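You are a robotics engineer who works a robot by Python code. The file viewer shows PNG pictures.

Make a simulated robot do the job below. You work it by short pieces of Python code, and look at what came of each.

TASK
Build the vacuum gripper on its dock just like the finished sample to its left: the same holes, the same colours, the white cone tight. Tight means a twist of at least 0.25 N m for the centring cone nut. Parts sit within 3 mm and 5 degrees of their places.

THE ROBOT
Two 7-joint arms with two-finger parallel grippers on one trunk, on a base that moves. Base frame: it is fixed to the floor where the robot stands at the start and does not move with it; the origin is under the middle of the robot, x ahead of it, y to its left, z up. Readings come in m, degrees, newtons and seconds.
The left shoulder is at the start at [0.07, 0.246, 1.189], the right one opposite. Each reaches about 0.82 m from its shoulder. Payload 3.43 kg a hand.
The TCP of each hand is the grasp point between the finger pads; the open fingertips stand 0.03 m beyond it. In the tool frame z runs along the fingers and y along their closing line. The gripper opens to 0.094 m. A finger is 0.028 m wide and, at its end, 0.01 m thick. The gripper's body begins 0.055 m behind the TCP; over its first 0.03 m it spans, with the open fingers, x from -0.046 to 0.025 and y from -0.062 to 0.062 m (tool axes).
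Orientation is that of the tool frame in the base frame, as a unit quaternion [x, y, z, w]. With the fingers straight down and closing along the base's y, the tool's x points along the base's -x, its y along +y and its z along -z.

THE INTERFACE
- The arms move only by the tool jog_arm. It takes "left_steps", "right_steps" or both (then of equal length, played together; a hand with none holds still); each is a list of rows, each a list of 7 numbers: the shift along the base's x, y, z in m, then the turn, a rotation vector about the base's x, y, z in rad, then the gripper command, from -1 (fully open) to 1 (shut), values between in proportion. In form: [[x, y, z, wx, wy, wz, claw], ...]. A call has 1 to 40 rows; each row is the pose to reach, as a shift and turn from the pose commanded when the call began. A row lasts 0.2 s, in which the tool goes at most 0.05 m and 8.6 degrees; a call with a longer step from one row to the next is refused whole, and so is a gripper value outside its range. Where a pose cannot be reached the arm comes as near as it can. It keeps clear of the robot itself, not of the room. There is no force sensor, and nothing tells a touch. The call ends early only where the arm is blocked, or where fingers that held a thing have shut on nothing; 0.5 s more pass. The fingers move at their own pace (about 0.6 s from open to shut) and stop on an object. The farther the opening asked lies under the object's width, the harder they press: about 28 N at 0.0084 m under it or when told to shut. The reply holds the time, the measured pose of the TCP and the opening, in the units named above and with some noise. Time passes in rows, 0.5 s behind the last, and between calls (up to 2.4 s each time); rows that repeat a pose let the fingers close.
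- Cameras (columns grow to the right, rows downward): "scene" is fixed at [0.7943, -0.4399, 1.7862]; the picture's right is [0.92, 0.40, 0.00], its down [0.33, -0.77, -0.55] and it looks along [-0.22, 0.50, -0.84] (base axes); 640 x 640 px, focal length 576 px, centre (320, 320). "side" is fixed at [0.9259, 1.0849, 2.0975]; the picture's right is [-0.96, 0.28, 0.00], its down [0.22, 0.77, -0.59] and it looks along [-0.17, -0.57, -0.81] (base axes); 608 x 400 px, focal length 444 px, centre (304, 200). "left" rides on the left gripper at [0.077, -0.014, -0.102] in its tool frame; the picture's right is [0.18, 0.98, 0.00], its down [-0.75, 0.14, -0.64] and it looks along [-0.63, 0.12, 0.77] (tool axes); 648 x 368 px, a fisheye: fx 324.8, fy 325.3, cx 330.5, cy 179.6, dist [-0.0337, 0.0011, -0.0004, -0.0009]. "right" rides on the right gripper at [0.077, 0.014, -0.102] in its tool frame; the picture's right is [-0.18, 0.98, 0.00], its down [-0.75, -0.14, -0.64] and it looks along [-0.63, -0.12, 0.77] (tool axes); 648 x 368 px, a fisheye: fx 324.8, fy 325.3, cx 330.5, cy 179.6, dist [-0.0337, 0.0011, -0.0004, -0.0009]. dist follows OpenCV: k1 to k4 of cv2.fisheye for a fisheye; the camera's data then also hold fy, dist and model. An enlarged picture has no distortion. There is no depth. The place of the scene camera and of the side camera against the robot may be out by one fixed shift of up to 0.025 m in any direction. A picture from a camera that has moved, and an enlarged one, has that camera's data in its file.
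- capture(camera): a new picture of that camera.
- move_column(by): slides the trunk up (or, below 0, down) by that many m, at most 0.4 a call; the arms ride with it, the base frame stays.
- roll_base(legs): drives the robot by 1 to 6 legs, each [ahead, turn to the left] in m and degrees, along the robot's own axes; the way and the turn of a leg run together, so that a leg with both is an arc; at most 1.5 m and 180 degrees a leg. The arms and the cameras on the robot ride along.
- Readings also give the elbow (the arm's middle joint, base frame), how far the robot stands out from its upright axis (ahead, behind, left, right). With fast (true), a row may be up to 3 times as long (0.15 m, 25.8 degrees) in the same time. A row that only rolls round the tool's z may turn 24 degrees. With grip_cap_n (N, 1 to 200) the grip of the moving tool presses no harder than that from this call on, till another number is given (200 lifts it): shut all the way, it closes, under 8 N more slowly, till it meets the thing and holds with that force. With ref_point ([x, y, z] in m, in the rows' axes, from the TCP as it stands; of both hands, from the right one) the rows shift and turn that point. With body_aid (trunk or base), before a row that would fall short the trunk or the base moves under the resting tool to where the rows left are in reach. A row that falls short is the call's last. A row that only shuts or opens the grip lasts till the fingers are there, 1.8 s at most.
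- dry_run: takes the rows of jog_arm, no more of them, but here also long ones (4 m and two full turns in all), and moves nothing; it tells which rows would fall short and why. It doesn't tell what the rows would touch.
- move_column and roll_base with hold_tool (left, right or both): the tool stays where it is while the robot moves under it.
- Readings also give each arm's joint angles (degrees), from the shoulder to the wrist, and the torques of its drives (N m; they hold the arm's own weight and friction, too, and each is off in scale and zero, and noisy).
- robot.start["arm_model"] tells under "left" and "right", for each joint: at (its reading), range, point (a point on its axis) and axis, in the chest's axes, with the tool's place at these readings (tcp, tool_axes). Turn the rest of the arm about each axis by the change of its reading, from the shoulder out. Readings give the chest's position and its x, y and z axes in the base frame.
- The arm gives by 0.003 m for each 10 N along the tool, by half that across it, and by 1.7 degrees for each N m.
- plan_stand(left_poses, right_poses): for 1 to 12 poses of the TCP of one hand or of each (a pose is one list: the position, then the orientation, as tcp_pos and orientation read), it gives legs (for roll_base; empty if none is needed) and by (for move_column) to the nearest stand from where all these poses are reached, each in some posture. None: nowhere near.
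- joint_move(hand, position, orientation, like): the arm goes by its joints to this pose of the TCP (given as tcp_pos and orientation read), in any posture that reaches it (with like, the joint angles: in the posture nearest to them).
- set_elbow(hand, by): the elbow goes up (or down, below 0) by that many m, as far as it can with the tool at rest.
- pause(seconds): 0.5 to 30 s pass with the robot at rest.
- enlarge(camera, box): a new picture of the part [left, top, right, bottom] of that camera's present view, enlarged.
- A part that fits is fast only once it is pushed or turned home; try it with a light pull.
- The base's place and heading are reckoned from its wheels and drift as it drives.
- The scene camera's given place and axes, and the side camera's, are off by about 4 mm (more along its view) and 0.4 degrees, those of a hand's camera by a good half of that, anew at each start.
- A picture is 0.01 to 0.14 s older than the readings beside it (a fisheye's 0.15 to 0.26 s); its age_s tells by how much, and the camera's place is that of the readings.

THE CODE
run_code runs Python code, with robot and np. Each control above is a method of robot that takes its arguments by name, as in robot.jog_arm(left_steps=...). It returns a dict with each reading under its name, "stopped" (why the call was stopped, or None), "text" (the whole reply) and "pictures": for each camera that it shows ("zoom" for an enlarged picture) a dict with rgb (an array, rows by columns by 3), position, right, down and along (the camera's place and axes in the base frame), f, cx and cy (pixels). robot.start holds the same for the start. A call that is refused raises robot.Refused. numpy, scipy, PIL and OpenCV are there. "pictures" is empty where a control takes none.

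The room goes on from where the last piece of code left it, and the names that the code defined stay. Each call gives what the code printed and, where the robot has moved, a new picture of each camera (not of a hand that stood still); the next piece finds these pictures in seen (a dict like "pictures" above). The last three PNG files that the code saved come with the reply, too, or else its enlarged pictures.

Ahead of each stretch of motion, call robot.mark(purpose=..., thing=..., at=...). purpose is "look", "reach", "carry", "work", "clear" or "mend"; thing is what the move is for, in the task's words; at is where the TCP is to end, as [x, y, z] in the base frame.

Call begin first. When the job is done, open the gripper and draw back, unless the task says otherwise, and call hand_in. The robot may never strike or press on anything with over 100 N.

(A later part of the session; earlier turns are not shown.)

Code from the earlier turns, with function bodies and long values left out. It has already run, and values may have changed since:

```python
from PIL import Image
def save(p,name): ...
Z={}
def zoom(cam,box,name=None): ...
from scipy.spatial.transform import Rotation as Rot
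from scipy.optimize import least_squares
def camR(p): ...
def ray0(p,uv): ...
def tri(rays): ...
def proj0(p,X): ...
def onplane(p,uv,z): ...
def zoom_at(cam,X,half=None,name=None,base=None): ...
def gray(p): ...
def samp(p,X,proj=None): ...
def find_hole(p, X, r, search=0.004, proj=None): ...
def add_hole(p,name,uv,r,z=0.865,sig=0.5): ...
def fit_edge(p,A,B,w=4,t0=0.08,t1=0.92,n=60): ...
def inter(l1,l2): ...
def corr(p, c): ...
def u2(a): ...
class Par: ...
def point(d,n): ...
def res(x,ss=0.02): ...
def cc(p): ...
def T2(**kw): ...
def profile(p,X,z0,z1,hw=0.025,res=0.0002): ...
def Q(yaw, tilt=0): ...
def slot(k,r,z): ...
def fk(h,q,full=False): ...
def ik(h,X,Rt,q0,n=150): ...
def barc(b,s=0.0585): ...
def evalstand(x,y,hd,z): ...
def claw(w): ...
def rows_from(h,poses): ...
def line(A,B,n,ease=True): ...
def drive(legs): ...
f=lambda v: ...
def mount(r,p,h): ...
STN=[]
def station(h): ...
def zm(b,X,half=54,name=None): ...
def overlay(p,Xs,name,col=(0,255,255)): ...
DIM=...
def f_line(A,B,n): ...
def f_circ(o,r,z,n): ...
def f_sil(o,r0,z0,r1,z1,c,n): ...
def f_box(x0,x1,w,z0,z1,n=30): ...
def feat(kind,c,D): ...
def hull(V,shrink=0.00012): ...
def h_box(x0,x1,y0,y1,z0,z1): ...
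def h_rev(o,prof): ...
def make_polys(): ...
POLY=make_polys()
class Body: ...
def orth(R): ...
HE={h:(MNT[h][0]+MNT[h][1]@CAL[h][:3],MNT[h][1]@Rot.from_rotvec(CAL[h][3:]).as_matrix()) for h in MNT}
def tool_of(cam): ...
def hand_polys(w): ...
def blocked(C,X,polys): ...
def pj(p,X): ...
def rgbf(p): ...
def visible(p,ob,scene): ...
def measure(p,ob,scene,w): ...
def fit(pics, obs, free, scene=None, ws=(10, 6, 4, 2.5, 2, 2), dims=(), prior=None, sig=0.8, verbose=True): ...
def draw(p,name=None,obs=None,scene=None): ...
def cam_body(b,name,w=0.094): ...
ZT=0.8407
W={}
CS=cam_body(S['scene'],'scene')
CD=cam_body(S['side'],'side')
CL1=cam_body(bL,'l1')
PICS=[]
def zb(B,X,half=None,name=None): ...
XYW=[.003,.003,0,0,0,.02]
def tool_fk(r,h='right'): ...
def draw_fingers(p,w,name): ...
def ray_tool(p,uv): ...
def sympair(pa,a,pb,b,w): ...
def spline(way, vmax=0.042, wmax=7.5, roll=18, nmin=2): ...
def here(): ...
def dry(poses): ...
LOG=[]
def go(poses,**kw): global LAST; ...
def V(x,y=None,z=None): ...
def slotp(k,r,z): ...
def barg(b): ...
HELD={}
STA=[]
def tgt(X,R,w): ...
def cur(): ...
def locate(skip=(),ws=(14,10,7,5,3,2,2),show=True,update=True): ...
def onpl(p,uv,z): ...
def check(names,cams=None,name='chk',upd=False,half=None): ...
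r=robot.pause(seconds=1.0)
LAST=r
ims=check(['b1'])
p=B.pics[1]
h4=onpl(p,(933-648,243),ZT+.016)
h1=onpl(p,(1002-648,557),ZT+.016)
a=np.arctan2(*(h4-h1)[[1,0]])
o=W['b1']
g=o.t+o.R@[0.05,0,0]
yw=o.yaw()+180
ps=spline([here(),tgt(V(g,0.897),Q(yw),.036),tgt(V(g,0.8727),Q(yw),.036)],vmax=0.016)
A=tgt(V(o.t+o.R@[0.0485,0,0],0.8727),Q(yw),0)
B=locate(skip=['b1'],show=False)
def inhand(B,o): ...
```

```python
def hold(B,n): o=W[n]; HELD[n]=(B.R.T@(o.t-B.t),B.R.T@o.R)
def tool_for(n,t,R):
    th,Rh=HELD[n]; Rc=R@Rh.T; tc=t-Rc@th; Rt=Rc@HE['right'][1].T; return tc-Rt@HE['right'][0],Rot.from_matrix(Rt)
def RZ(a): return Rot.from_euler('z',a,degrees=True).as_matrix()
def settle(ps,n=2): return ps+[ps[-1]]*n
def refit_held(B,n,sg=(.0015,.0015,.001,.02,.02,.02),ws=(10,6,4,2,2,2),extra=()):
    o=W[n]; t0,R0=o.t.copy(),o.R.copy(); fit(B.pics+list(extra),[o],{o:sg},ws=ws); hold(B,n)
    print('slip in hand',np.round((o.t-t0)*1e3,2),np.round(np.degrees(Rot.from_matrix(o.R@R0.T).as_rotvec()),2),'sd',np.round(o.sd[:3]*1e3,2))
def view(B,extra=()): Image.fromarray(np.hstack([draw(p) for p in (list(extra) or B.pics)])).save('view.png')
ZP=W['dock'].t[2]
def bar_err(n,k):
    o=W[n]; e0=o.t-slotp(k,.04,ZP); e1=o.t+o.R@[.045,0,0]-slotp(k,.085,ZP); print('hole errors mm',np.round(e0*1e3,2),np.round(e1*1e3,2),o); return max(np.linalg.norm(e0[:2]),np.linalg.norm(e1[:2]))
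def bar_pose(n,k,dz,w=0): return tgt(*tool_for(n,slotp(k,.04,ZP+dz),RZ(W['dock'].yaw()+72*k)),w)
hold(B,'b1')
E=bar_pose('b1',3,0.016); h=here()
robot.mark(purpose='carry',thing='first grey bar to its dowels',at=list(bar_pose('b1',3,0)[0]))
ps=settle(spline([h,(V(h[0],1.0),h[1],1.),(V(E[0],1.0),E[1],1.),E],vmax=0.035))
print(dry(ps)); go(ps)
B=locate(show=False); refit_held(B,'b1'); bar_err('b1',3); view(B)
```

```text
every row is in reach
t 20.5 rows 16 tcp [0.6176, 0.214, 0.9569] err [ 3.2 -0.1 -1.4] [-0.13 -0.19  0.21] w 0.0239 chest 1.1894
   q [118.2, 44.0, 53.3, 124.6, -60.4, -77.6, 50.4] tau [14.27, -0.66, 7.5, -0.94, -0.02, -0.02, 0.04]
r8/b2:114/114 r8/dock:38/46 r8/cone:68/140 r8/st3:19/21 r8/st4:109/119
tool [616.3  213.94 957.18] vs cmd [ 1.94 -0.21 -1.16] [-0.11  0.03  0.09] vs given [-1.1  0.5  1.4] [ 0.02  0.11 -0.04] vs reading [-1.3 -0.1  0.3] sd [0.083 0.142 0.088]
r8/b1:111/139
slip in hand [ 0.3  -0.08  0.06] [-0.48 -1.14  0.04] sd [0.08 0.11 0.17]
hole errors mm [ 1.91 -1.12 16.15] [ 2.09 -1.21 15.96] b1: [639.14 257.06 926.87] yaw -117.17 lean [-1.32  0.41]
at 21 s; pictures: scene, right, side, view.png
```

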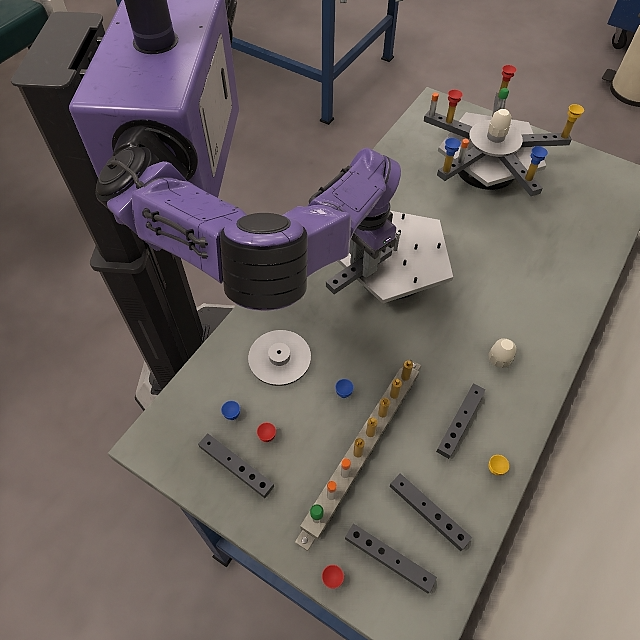

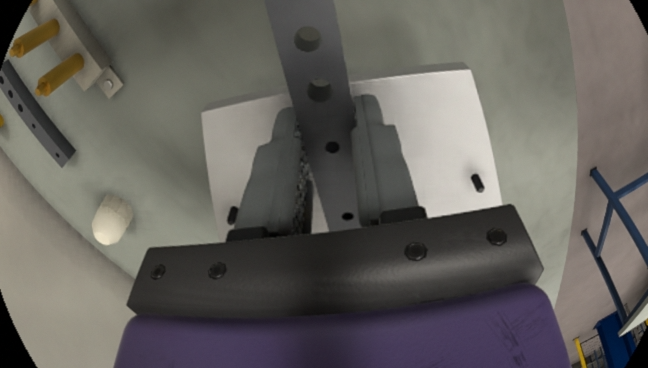

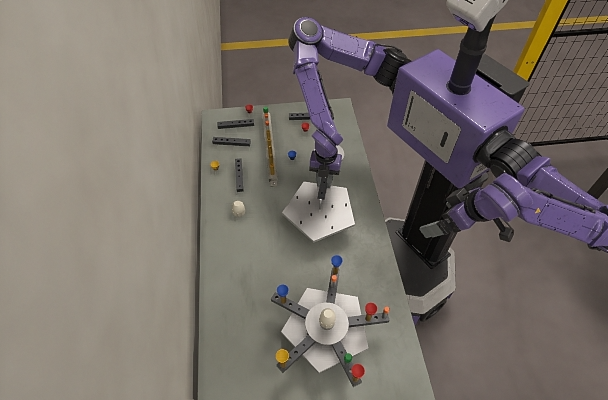

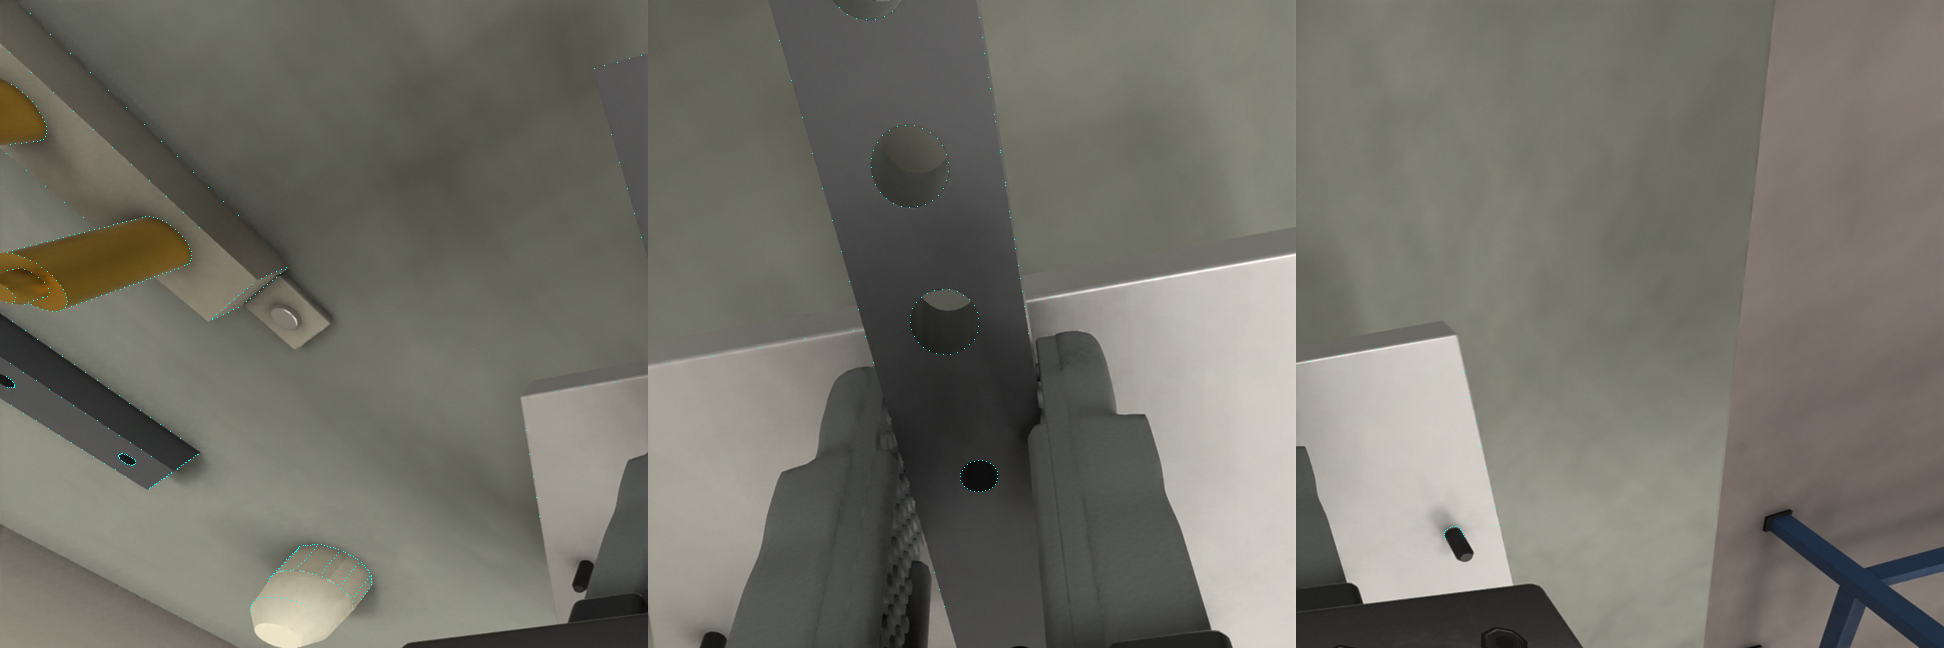

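```python
pz=Z['r_fingers']
for uv in((50,412),(537,357)):
    o_,d=ray_tool(pz,uv); print(o_+d*(-0.055-o_[2])/d[2])
for p,uv in((B.pics[0],(578,600)),(B.pics[2],(1352-1296,583)),(B.pics[1],(1143-648,414)),(B.pics[1],(782-648,472))):
    o_,d=ray_tool(p,uv); print(o_+d*(0.016-o_[0])/d[0])
def hand_polys(w):
    P_=[h_box(-0.05,0.0235,-0.068,0.068,-0.2,-0.0545)]
    for s in(-1,1): P_+=[h_box(-0.0155,0.0155,s*(w/2-0.0005),s*(w/2+0.013),-0.06,0.030),h_box(-0.017,0.017,s*(w/2-0.002),s*(w/2+0.019),-0.06,0.012),h_box(-0.02,0.02,s*(w/2-0.002),s*(w/2+0.022),-0.06,-0.045)]
    return P_
_feat0=feat
def feat(kind,c,D):
    P_,T_,G=_feat0(kind,c,D)
    if kind=='dock':
        F=[f_line(u2((k+.5)*2*np.pi/5)*D['pR'],u2((k+1.5)*2*np.pi/5)*D['pR'],23) for k in range(5)]
        P_=np.vstack([P_]+[f[0] for f in F]);T_=np.vstack([T_]+[f[1] for f in F]);G=np.r_[G,np.repeat(np.arange(5),23)]
    return P_,T_,G
# restore the grasp as measured on the table
Bg=STA[-2]; W['b1'].t=np.array([0.85427,0.21038,ZT]); W['b1'].R=RZ(-98.93); hold(Bg,'b1')
def hand_occ(B):
    t,R=tool_of(B); out=[]
    for A,b,c,r in B.hp+[h_box(0.05,0.105,-0.01,0.04,-0.14,-0.085),h_box(-0.06,0.06,-0.06,0.06,-0.28,-0.12)]: out.append((A@R.T,b-A@R.T@t,R@c+t,r))
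    r=LAST; C=orth(np.array(r['chest axes']).T); pts=fk('right',r['right_joint angles'],True)[2]@C.T+r['chest position']
    sph=np.array([[x,y,z] for x in(-1,0,1) for y in(-1,0,1) for z in(-1,0,1) if (x,y,z)!=(0,0,0)],float); sph/=np.linalg.norm(sph,axis=1)[:,None]
    return out+[hull(np.vstack([pts[1]+sph*.07,pts[3]+sph*.065])),hull(np.vstack([pts[3]+sph*.06,pts[5]+sph*.055]))]
def left_cam():
    global CL1
    b=station('left'); Bn=cam_body(b,'left'); Bn.occ=CS.occ
    p=zb(Bn,W['dock'].t+[0.02,-0.04,0],80)
    fit([p],[o for o in W.values() if o.name not in HELD],{Bn:[.002]*3+[.004]*3},ws=(14,10,7,5,3,2,2),verbose=False); Bn.p=p; CL1=Bn; return Bn
def cross(B,n,X=None,sg=(.002,.002,.002,0,0,.01),show=True):
    CS.occ=CD.occ=hand_occ(B); L=left_cam(); o=W[n]; X=o.t+o.R@([0.04,0,0.008] if o.kind=='bar' else [0,0,.01]) if X is None else X
    ps=[zb(CS,X),zb(L,X,40),zb(CD,X)]; t0,R0=o.t.copy(),o.R.copy()
    fit([L.p,ps[1]],[q for q in W.values() if q.name not in HELD and q is not o],{L:[.001]*3+[.002]*3},ws=(3,2,2),verbose=False)
    fit(ps,[o],{o:sg},ws=(8,5,3,2,2)); d=o.t-t0; print('others minus hand camera',np.round(d*1e3,2),np.round(np.degrees(Rot.from_matrix(o.R@R0.T).as_rotvec()),2),'sd',np.round(o.sd[:3]*1e3,2))
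    res=(o.t,o.R); o.t,o.R=t0,R0
    if show: Image.fromarray(np.hstack([np.pad(draw(p),((0,648-p['rgb'].shape[0]),(0,0),(0,0))) for p in ps])).save('cross.png')
    return res
B=locate(); bar_err('b1',3); cross(B,'b1');
```

```text
[ 0.0212 -0.0483 -0.055 ]
[ 0.0202  0.0489 -0.055 ]
[ 0.016  -0.0259 -0.0463]
[ 0.016   0.0265 -0.0464]
[ 0.016   0.0254 -0.0057]
[ 0.016  -0.0246 -0.0061]
r9/b2:114/114 r9/dock:126/145 r9/cone:105/196 r9/st3:19/21 r9/st4:109/119
tool [616.31 213.96 957.19] vs cmd [ 1.95 -0.19 -1.14] [-0.12  0.04  0.09] vs given [-1.   0.5  1.4] [ 0.01  0.12 -0.04] vs reading [-1.3 -0.   0.3] sd [0.064 0.098 0.067]
hole errors mm [ 1.61 -1.02 16.1 ] [ 1.76 -1.09 15.99] b1: [638.84 257.16 926.82] yaw -117.22 lean [-0.17 -0.07]
scene/b1:157/165 left/b1:151/172 side/b1:47/116
others minus hand camera [ 0.17 -0.75  0.03] [ 0.   -0.    0.15] sd [0.04 0.03 0.02]
at 21 s; pictures: view.png, cross.png
```

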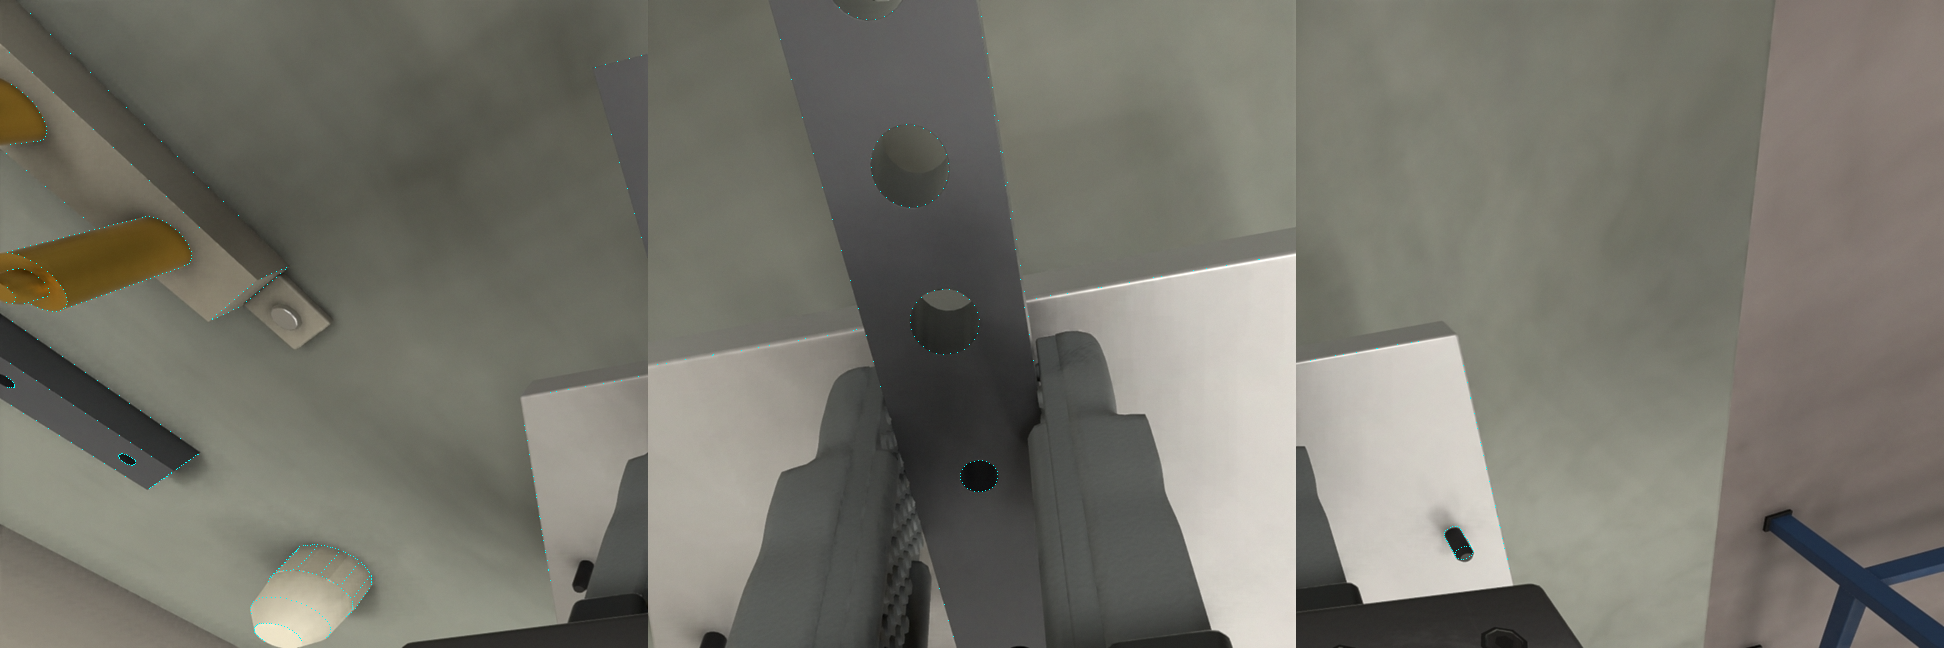

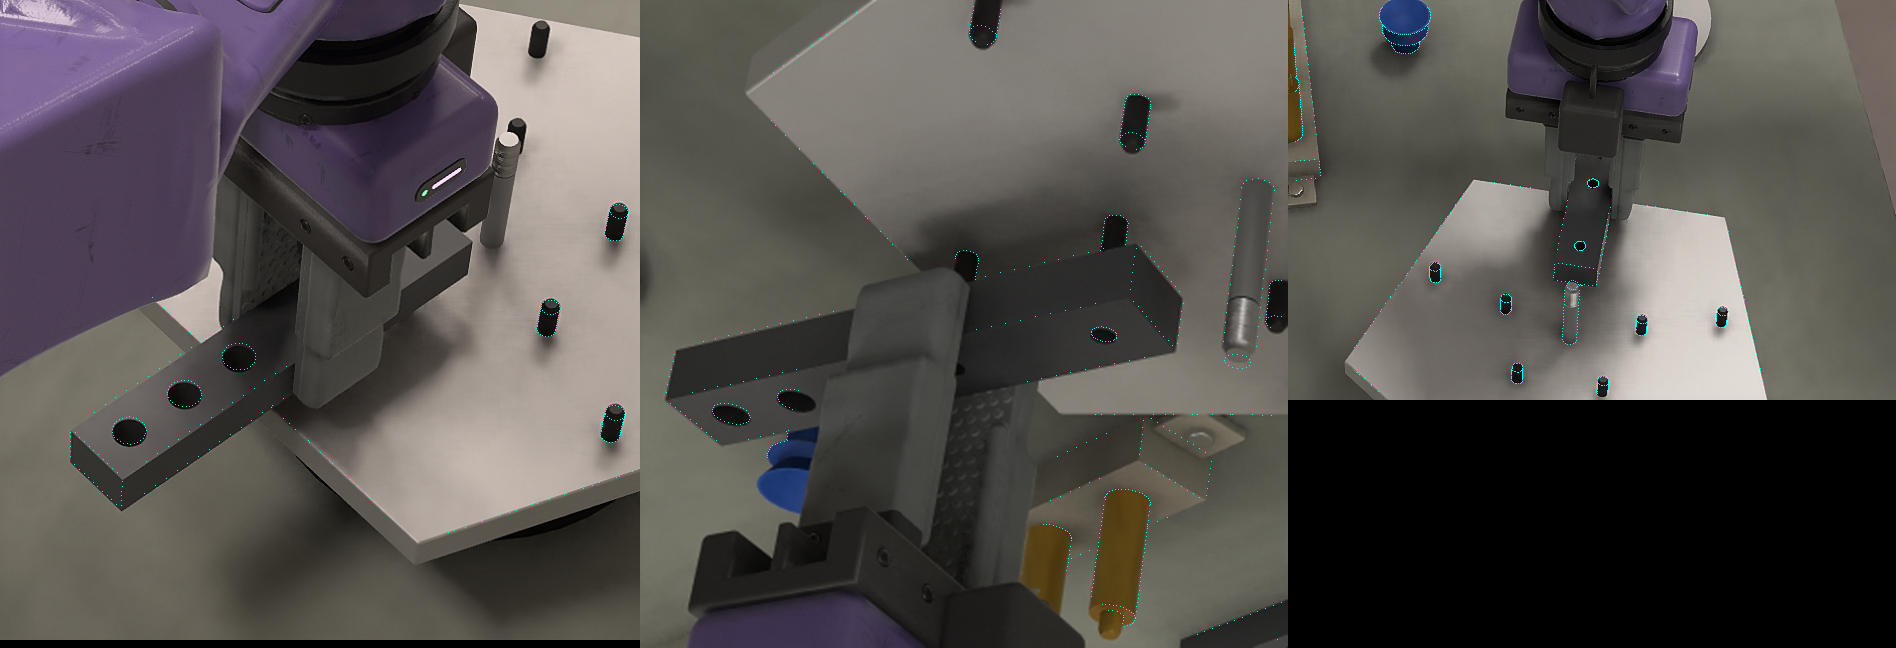

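```python
pa=zb(B,slotp(2,.085,ZP+.006),25); pb=zb(B,V(W['dock'].t+W['dock'].R@u2(np.pi)*0.1243,ZP),25); pc=zb(B,slotp(4,.04,ZP+.006),25)
view(B,[pa,pb,pc])
pd_=zb(CL1,W['dock'].t+[0,0,.03],16); pe=zb(CL1,slotp(3,.05,ZP+.01),16); pf_=zb(CS,slotp(4,.06,ZP+.01))
Image.fromarray(np.hstack([draw(pd_),draw(pe)])).save('o1.png')
print([p['age_s'] for p in(pa,pd_,pf_)], pa['f'],pa['cx'],pa['cy'])
r=robot.capture(camera='right')['pictures']['right']; print(r['position'],STN[-3]['position'],STN[-2]['position'])
```

```text
[0.197, 0.228, 0.1] 2417.3 -878.2 295.8
[0.5684 0.1517 1.0579] [0.5684 0.1517 1.0579] [0.5684 0.1517 1.0579]
at 21 s; pictures: view.png, o1.png
```

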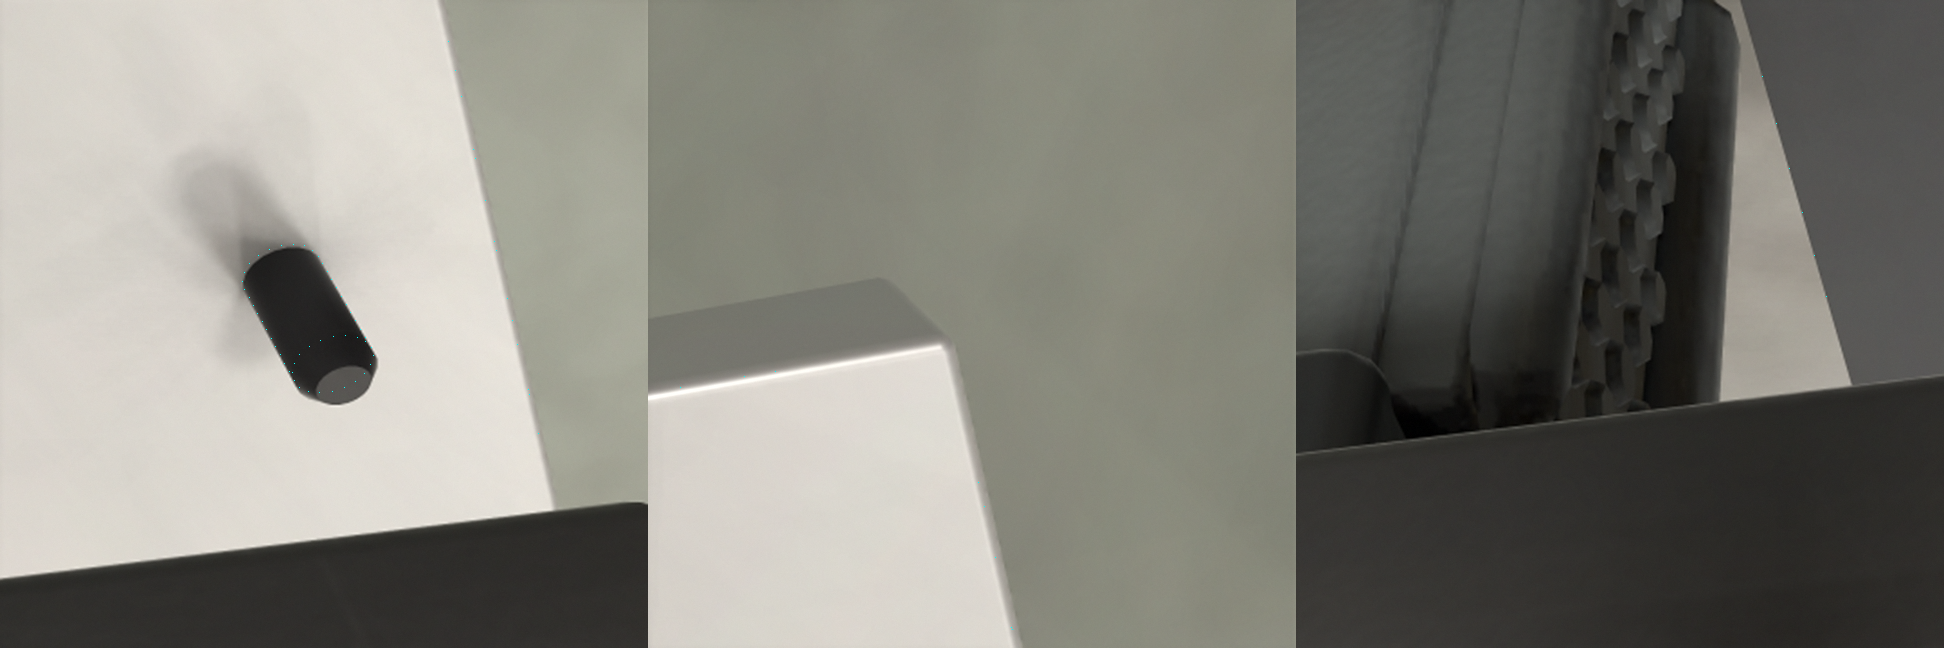

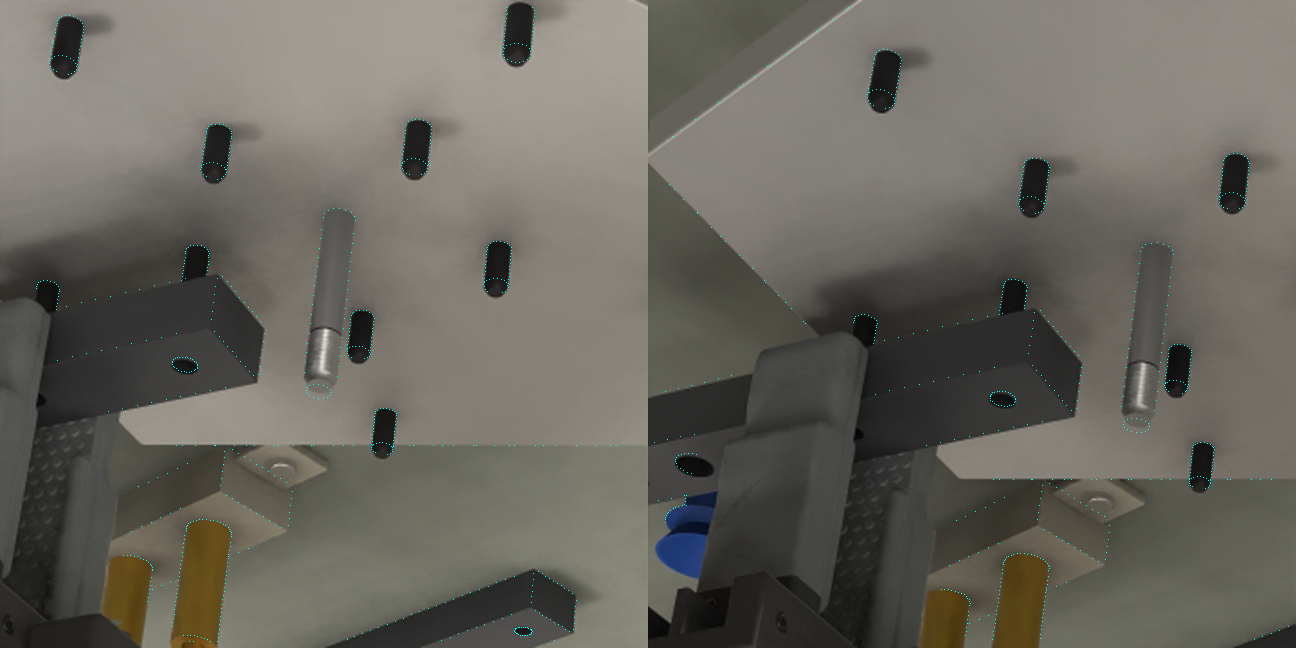

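```python
DIM['dH']=0.013; POLY.update(make_polys())
def shift2d(p,o,w=4):
    m=measure(p,o,list(W.values()),w)
    if m is None: return None
    s=least_squares(lambda x:(m['n']@x-m['off'])*np.sqrt(m['wt']),[0,0],loss='cauchy',f_scale=0.5); return np.round(s.x*np.median(m['c'][:,2])/p['f']*1e3,2),len(m['off'])
o=W['b1']; X=o.t+o.R@[.04,0,.008]
psc=zb(CS,X); pl=zb(CL1,X,40); psd=zb(CD,X)
for nm,p in(('scene',psc),('scene2',pf_),('left',pl),('left2',pd_),('side',psd),('r0',B.pics[0]),('r1',B.pics[1]),('r2',B.pics[2]),('ra',pa)):
    print(nm,'dock',shift2d(p,W['dock']),'bar',shift2d(p,o),'st4',shift2d(p,W['st4']))
t0,R0=o.t.copy(),o.R.copy(); tb,Rb=B.t.copy(),B.R.copy()
p0=zb(B,o.t+o.R@[0.02,0,.016])
ms=fit([psc,pf_,pl,pd_,psd,pa,p0]+B.pics,[W['dock'],o],{o:[.002]*3+[.005]*3,B:[.002]*3+[.005]*3},ws=(4,3,2,2,2),dims=['pR'])
print(DIM['pR'],(o.t-t0)*1e3,o,(B.t-tb)*1e3,np.degrees(Rot.from_matrix(B.R@Rb.T).as_rotvec()),inhand(B,o)); bar_err('b1',3)
for nm,p in(('scene',psc),('left',pl),('side',psd),('r0',B.pics[0]),('r1',B.pics[1]),('r2',B.pics[2]),('ra',pa),('p0',p0)):
    print(nm,'dock',shift2d(p,W['dock']),'bar',shift2d(p,o),'st4',shift2d(p,W['st4']))
view(B,[p0,B.pics[1],B.pics[0]])
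```

```text
scene dock (array([-0.01, -0.04]), 188) bar (array([0.06, 0.75]), 161) st4 None
scene2 dock (array([-0.04, -0.02]), 290) bar (array([ 27.68, -18.03]), 4) st4 None
left dock (array([-0.07, -0.05]), 247) bar (array([-0.12,  0.49]), 172) st4 (array([-0.16, -0.14]), 99)
left2 dock (array([0.02, 0.05]), 452) bar (array([-0.17,  0.57]), 88) st4 (array([0.04, 0.09]), 82)
side dock (array([-0.03,  0.01]), 440) bar (array([-0.2 ,  0.46]), 114) st4 (array([-0.28, -0.05]), 45)
r0 dock (array([-0.02, -0.28]), 31) bar (array([-0.07, -0.01]), 10) st4 (array([0.01, 0.01]), 119)
r1 dock (array([-22.41,   3.86]), 26) bar (array([-0.02,  0.03]), 132) st4 None
r2 dock (array([0.01, 0.08]), 83) bar None st4 None
ra dock (array([-0.1 , -0.05]), 60) bar None st4 None
scene/dock:383/476 scene/b1:159/170 left/dock:569/699 left/b1:220/260 side/dock:383/441 side/b1:53/114 r9/dock:141/200 r9/b1:149/202
0.12426551931287554 [ 0.0436 -0.5043  0.2727] b1: [638.88 256.66 927.1 ] yaw -116.96 lean [-0.21 -0.2 ] [ 0.5278 -1.3993 -0.8447] [ 0.3717 -0.1123  0.3178] (array([-48.2832,  -0.0128,  30.1408]), array([  0.0031,  -0.1915, 179.8296]))
hole errors mm [ 1.65 -1.52 16.37] [ 1.99 -1.69 16.16] b1: [638.88 256.66 927.1 ] yaw -116.96 lean [-0.21 -0.2 ]
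scene dock (array([-0.01, -0.03]), 187) bar (array([-0.06,  0.11]), 165) st4 None
left dock (array([-0.07, -0.03]), 247) bar (array([-0.06,  0.01]), 172) st4 (array([-0.16, -0.14]), 99)
side dock (array([-0.03, -0.02]), 441) bar (array([-0.01,  1.01]), 114) st4 (array([-0.28, -0.05]), 45)
r0 dock (array([-0.1 , -0.18]), 31) bar (array([0.14, 0.45]), 10) st4 (array([1.05, 0.87]), 114)
r1 dock (array([15.76, -2.89]), 26) bar (array([0.02, 0.05]), 131) st4 None
r2 dock (array([0.02, 0.11]), 83) bar None st4 None
ra dock (array([0.03, 0.08]), 60) bar None st4 None
p0 dock None bar (array([0.03, 0.  ]), 61) st4 None
at 21 s; pictures: view.png
```

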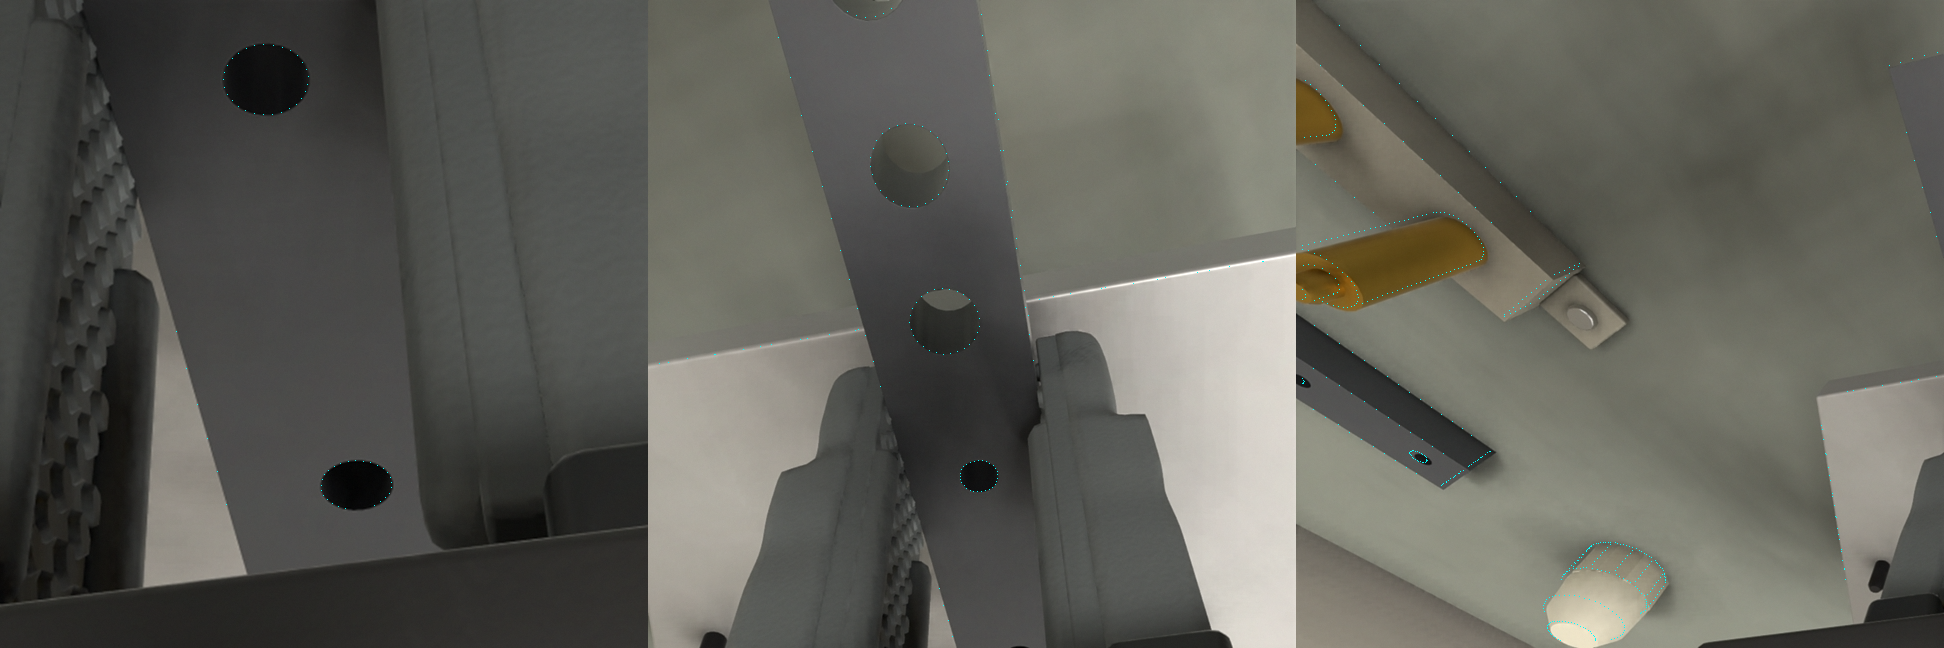

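```python
def wait(s=0.5):
    global LAST
    r=robot.pause(seconds=s); LAST=r; LOG.append((here(),{k:v for k,v in r.items() if k!='pictures'})); print('t',r['time_s'],r['right_tcp_pos'],'tau',r['right_joint torques'])
DIM['pR']=0.12432; POLY.update(make_polys())
wait(); B=locate(show=False); bar_err('b1',3); cross(B,'b1',show=False);
```

```text
t 21.0 [0.6177, 0.2139, 0.9573] tau [14.08, -0.62, 7.61, -1.2, 0.01, -0.04, -0.03]
r10/b2:113/113 r10/dock:125/140 r10/cone:104/196 r10/st3:19/21 r10/st4:102/115
tool [616.4  213.96 956.76] vs cmd [ 2.04 -0.19 -1.58] [-0.06 -0.04  0.12] vs given [-1.2  0.5  0.5] [ 0.05  0.06 -0.02] vs reading [-1.3  0.1 -0.5] sd [0.064 0.097 0.068]
hole errors mm [ 1.72 -0.97 15.74] [ 1.89 -1.06 15.56] b1: [638.95 257.21 926.46] yaw -117.19 lean [-0.25 -0.13]
scene/b1:153/161 left/b1:152/172 side/b1:107/114
others minus hand camera [ 0.04 -0.21 -0.1 ] [ 0.   -0.    0.01] sd [0.04 0.03 0.02]
at 21 s; pictures: scene, side, 196_zoom.png, 197_zoom.png, 198_zoom.png
```

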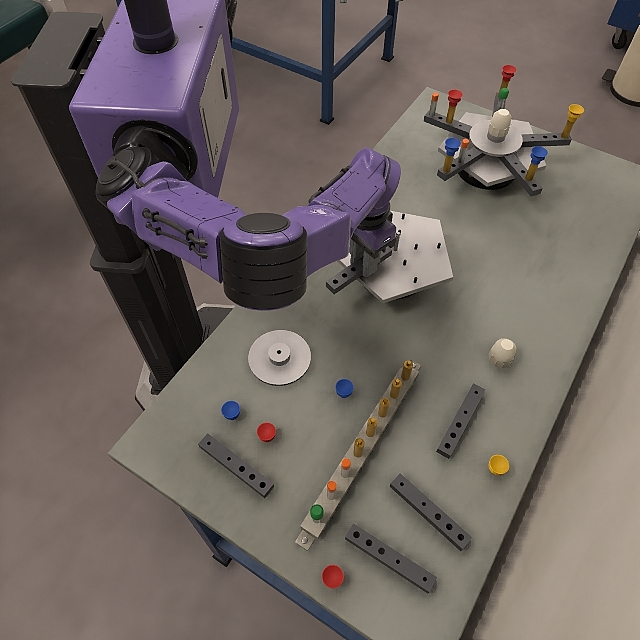

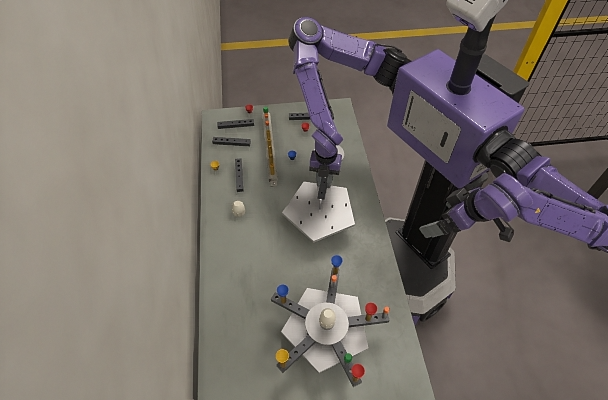

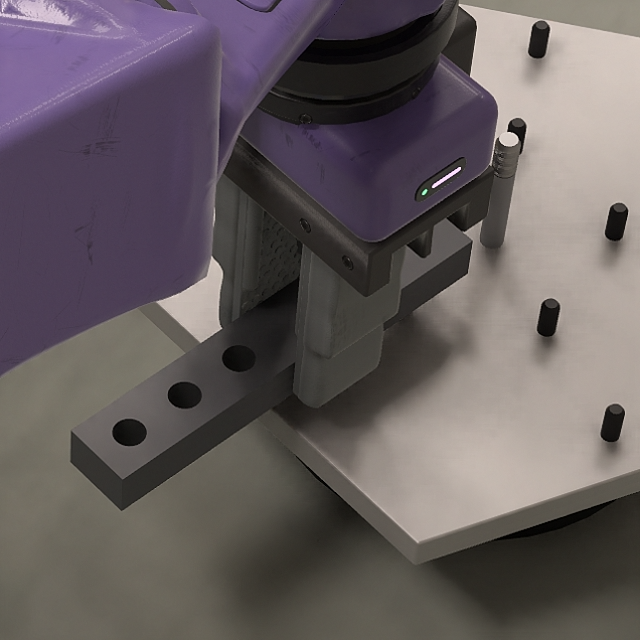

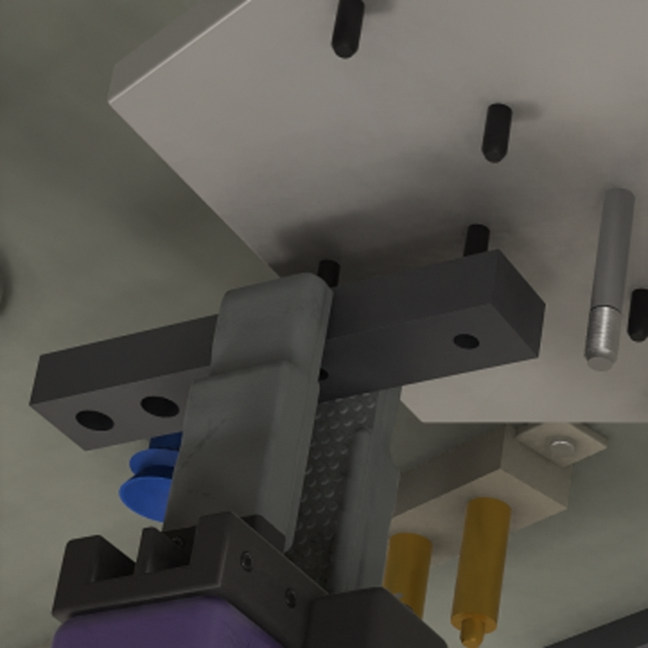

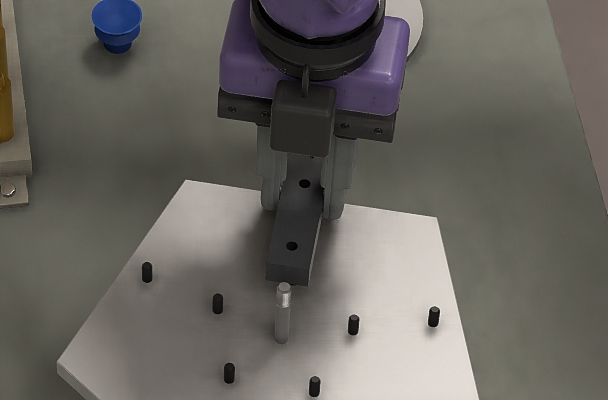

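```python
go(line(here(),bar_pose('b1',3,0.0143),2)); wait()
B=locate(show=False); e=bar_err('b1',3)
if e<0.0006:
    go(line(here(),bar_pose('b1',3,0.013),1)+line(bar_pose('b1',3,0.013),bar_pose('b1',3,0.007),3)); wait()
    B=locate(show=False); e=bar_err('b1',3)
cross(B,'b1');
```

```text
t 21.8 rows 2 tcp [0.6138, 0.2151, 0.9562] err [ 1.2 -0.2 -0.9] [-0.05  0.08 -0.12] w 0.0239 chest 1.1894
   q [118.4, 43.5, 53.3, 124.8, -59.7, -77.5, 51.2] tau [14.4, -0.39, 7.16, -1.08, -0.01, -0.03, -0.07]
t 22.3 [0.6138, 0.2148, 0.9561] tau [13.67, -0.96, 7.59, -1.26, 0.02, -0.06, -0.02]
r11/b2:111/111 r11/dock:124/137 r11/cone:94/183 r11/st3:16/19 r11/st4:101/111
tool [613.05 215.22 956.77] vs cmd [ 0.46 -0.07 -0.33] [-0.1   0.15 -0.15] vs given [-1.6  0.1  0.1] [ 0.05  0.07 -0.08] vs reading [-0.7  0.4  0.7] sd [0.067 0.1   0.071]
hole errors mm [-1.47 -0.01 15.45] [-1.66  0.09 15.55] b1: [635.75 258.17 926.18] yaw -117.71 lean [0.19 0.04]
scene/b1:155/161 left/b1:158/173 side/b1:111/114
others minus hand camera [ 0.07 -0.24 -0.11] [ 0.   -0.   -0.02] sd [0.04 0.03 0.02]
at 22 s; pictures: scene, right, side, cross.png
```

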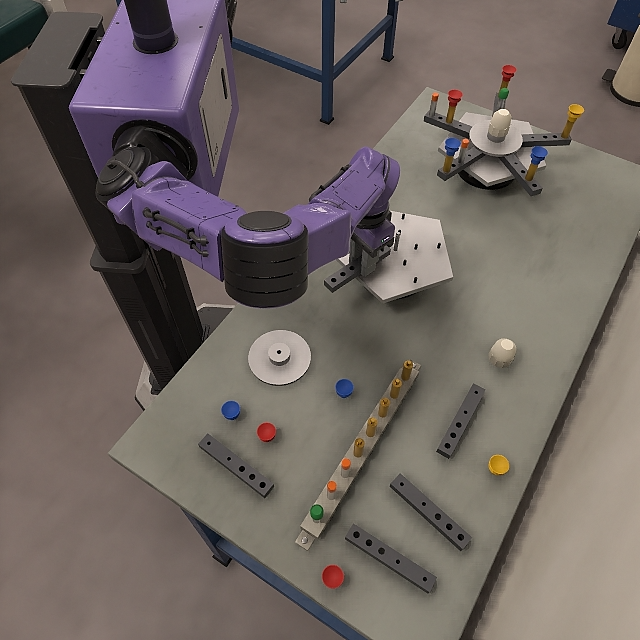

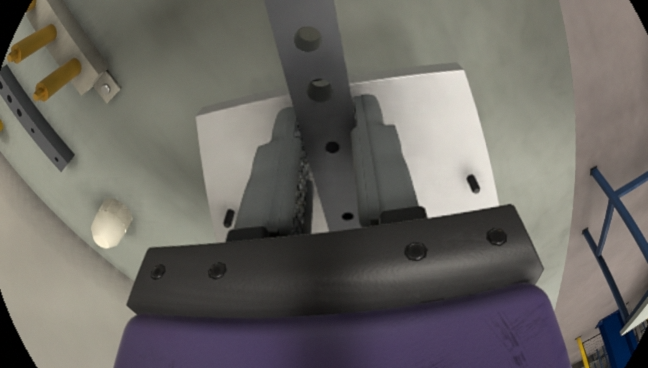

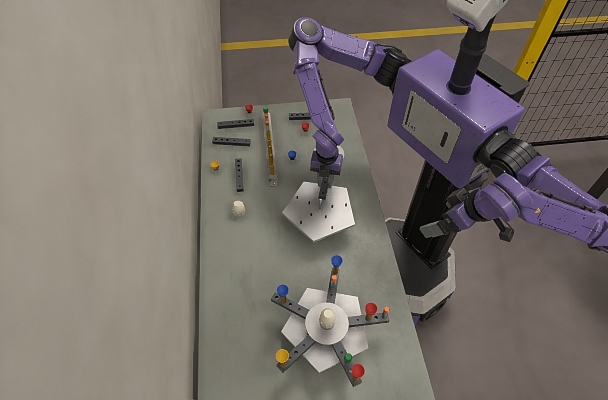

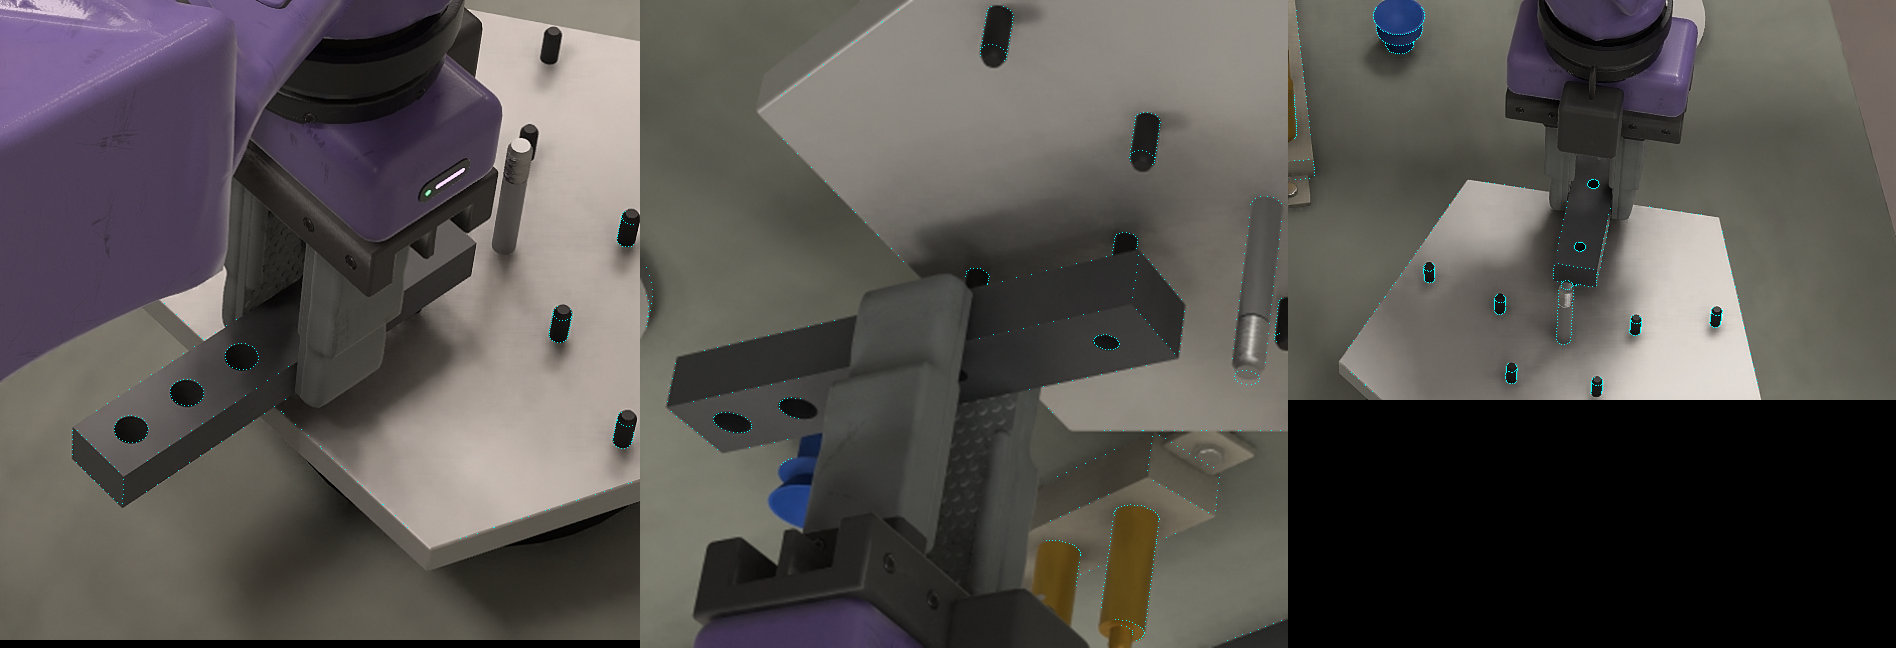

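```python
go(line(here(),bar_pose('b1',3,0.0143),2)); wait()
B=locate(show=False); e=bar_err('b1',3)
if e<0.0006:
    go(line(here(),bar_pose('b1',3,0.013),1)+line(bar_pose('b1',3,0.013),bar_pose('b1',3,0.007),3)); wait()
    B=locate(show=False); e=bar_err('b1',3)
cross(B,'b1');
```

```text
t 23.0 rows 2 tcp [0.6159, 0.2152, 0.9546] err [ 1.7  0.  -1.2] [-0.09  0.26  0.02] w 0.0239 chest 1.1894
   q [118.1, 43.4, 53.2, 124.4, -59.9, -77.3, 50.5] tau [13.58, -1.34, 7.74, -1.33, -0.02, 0.0, -0.02]
t 23.5 [0.6158, 0.2153, 0.9546] tau [13.94, -0.87, 7.43, -1.06, 0.02, -0.02, 0.01]
r12/b2:98/98 r12/dock:121/136 r12/cone:93/186 r12/st3:14/15 r12/st4:90/101
tool [614.17 215.8  955.08] vs cmd [-0.    0.64 -0.76] [-0.14  0.35  0.06] vs given [-1.5 -0.6  0.5] [ 0.05  0.15 -0.07] vs reading [-1.6  0.5  0.5] sd [0.068 0.103 0.071]
hole errors mm [-0.73  0.76 13.76] [-0.58  0.69 13.86] b1: [636.5  258.94 924.48] yaw -117.22 lean [0.2  0.04]
scene/b1:157/161 left/b1:154/173 side/b1:112/113
others minus hand camera [ 0.04 -0.26 -0.1 ] [ 0.   -0.    0.03] sd [0.04 0.03 0.02]
at 23 s; pictures: scene, side, cross.png
```

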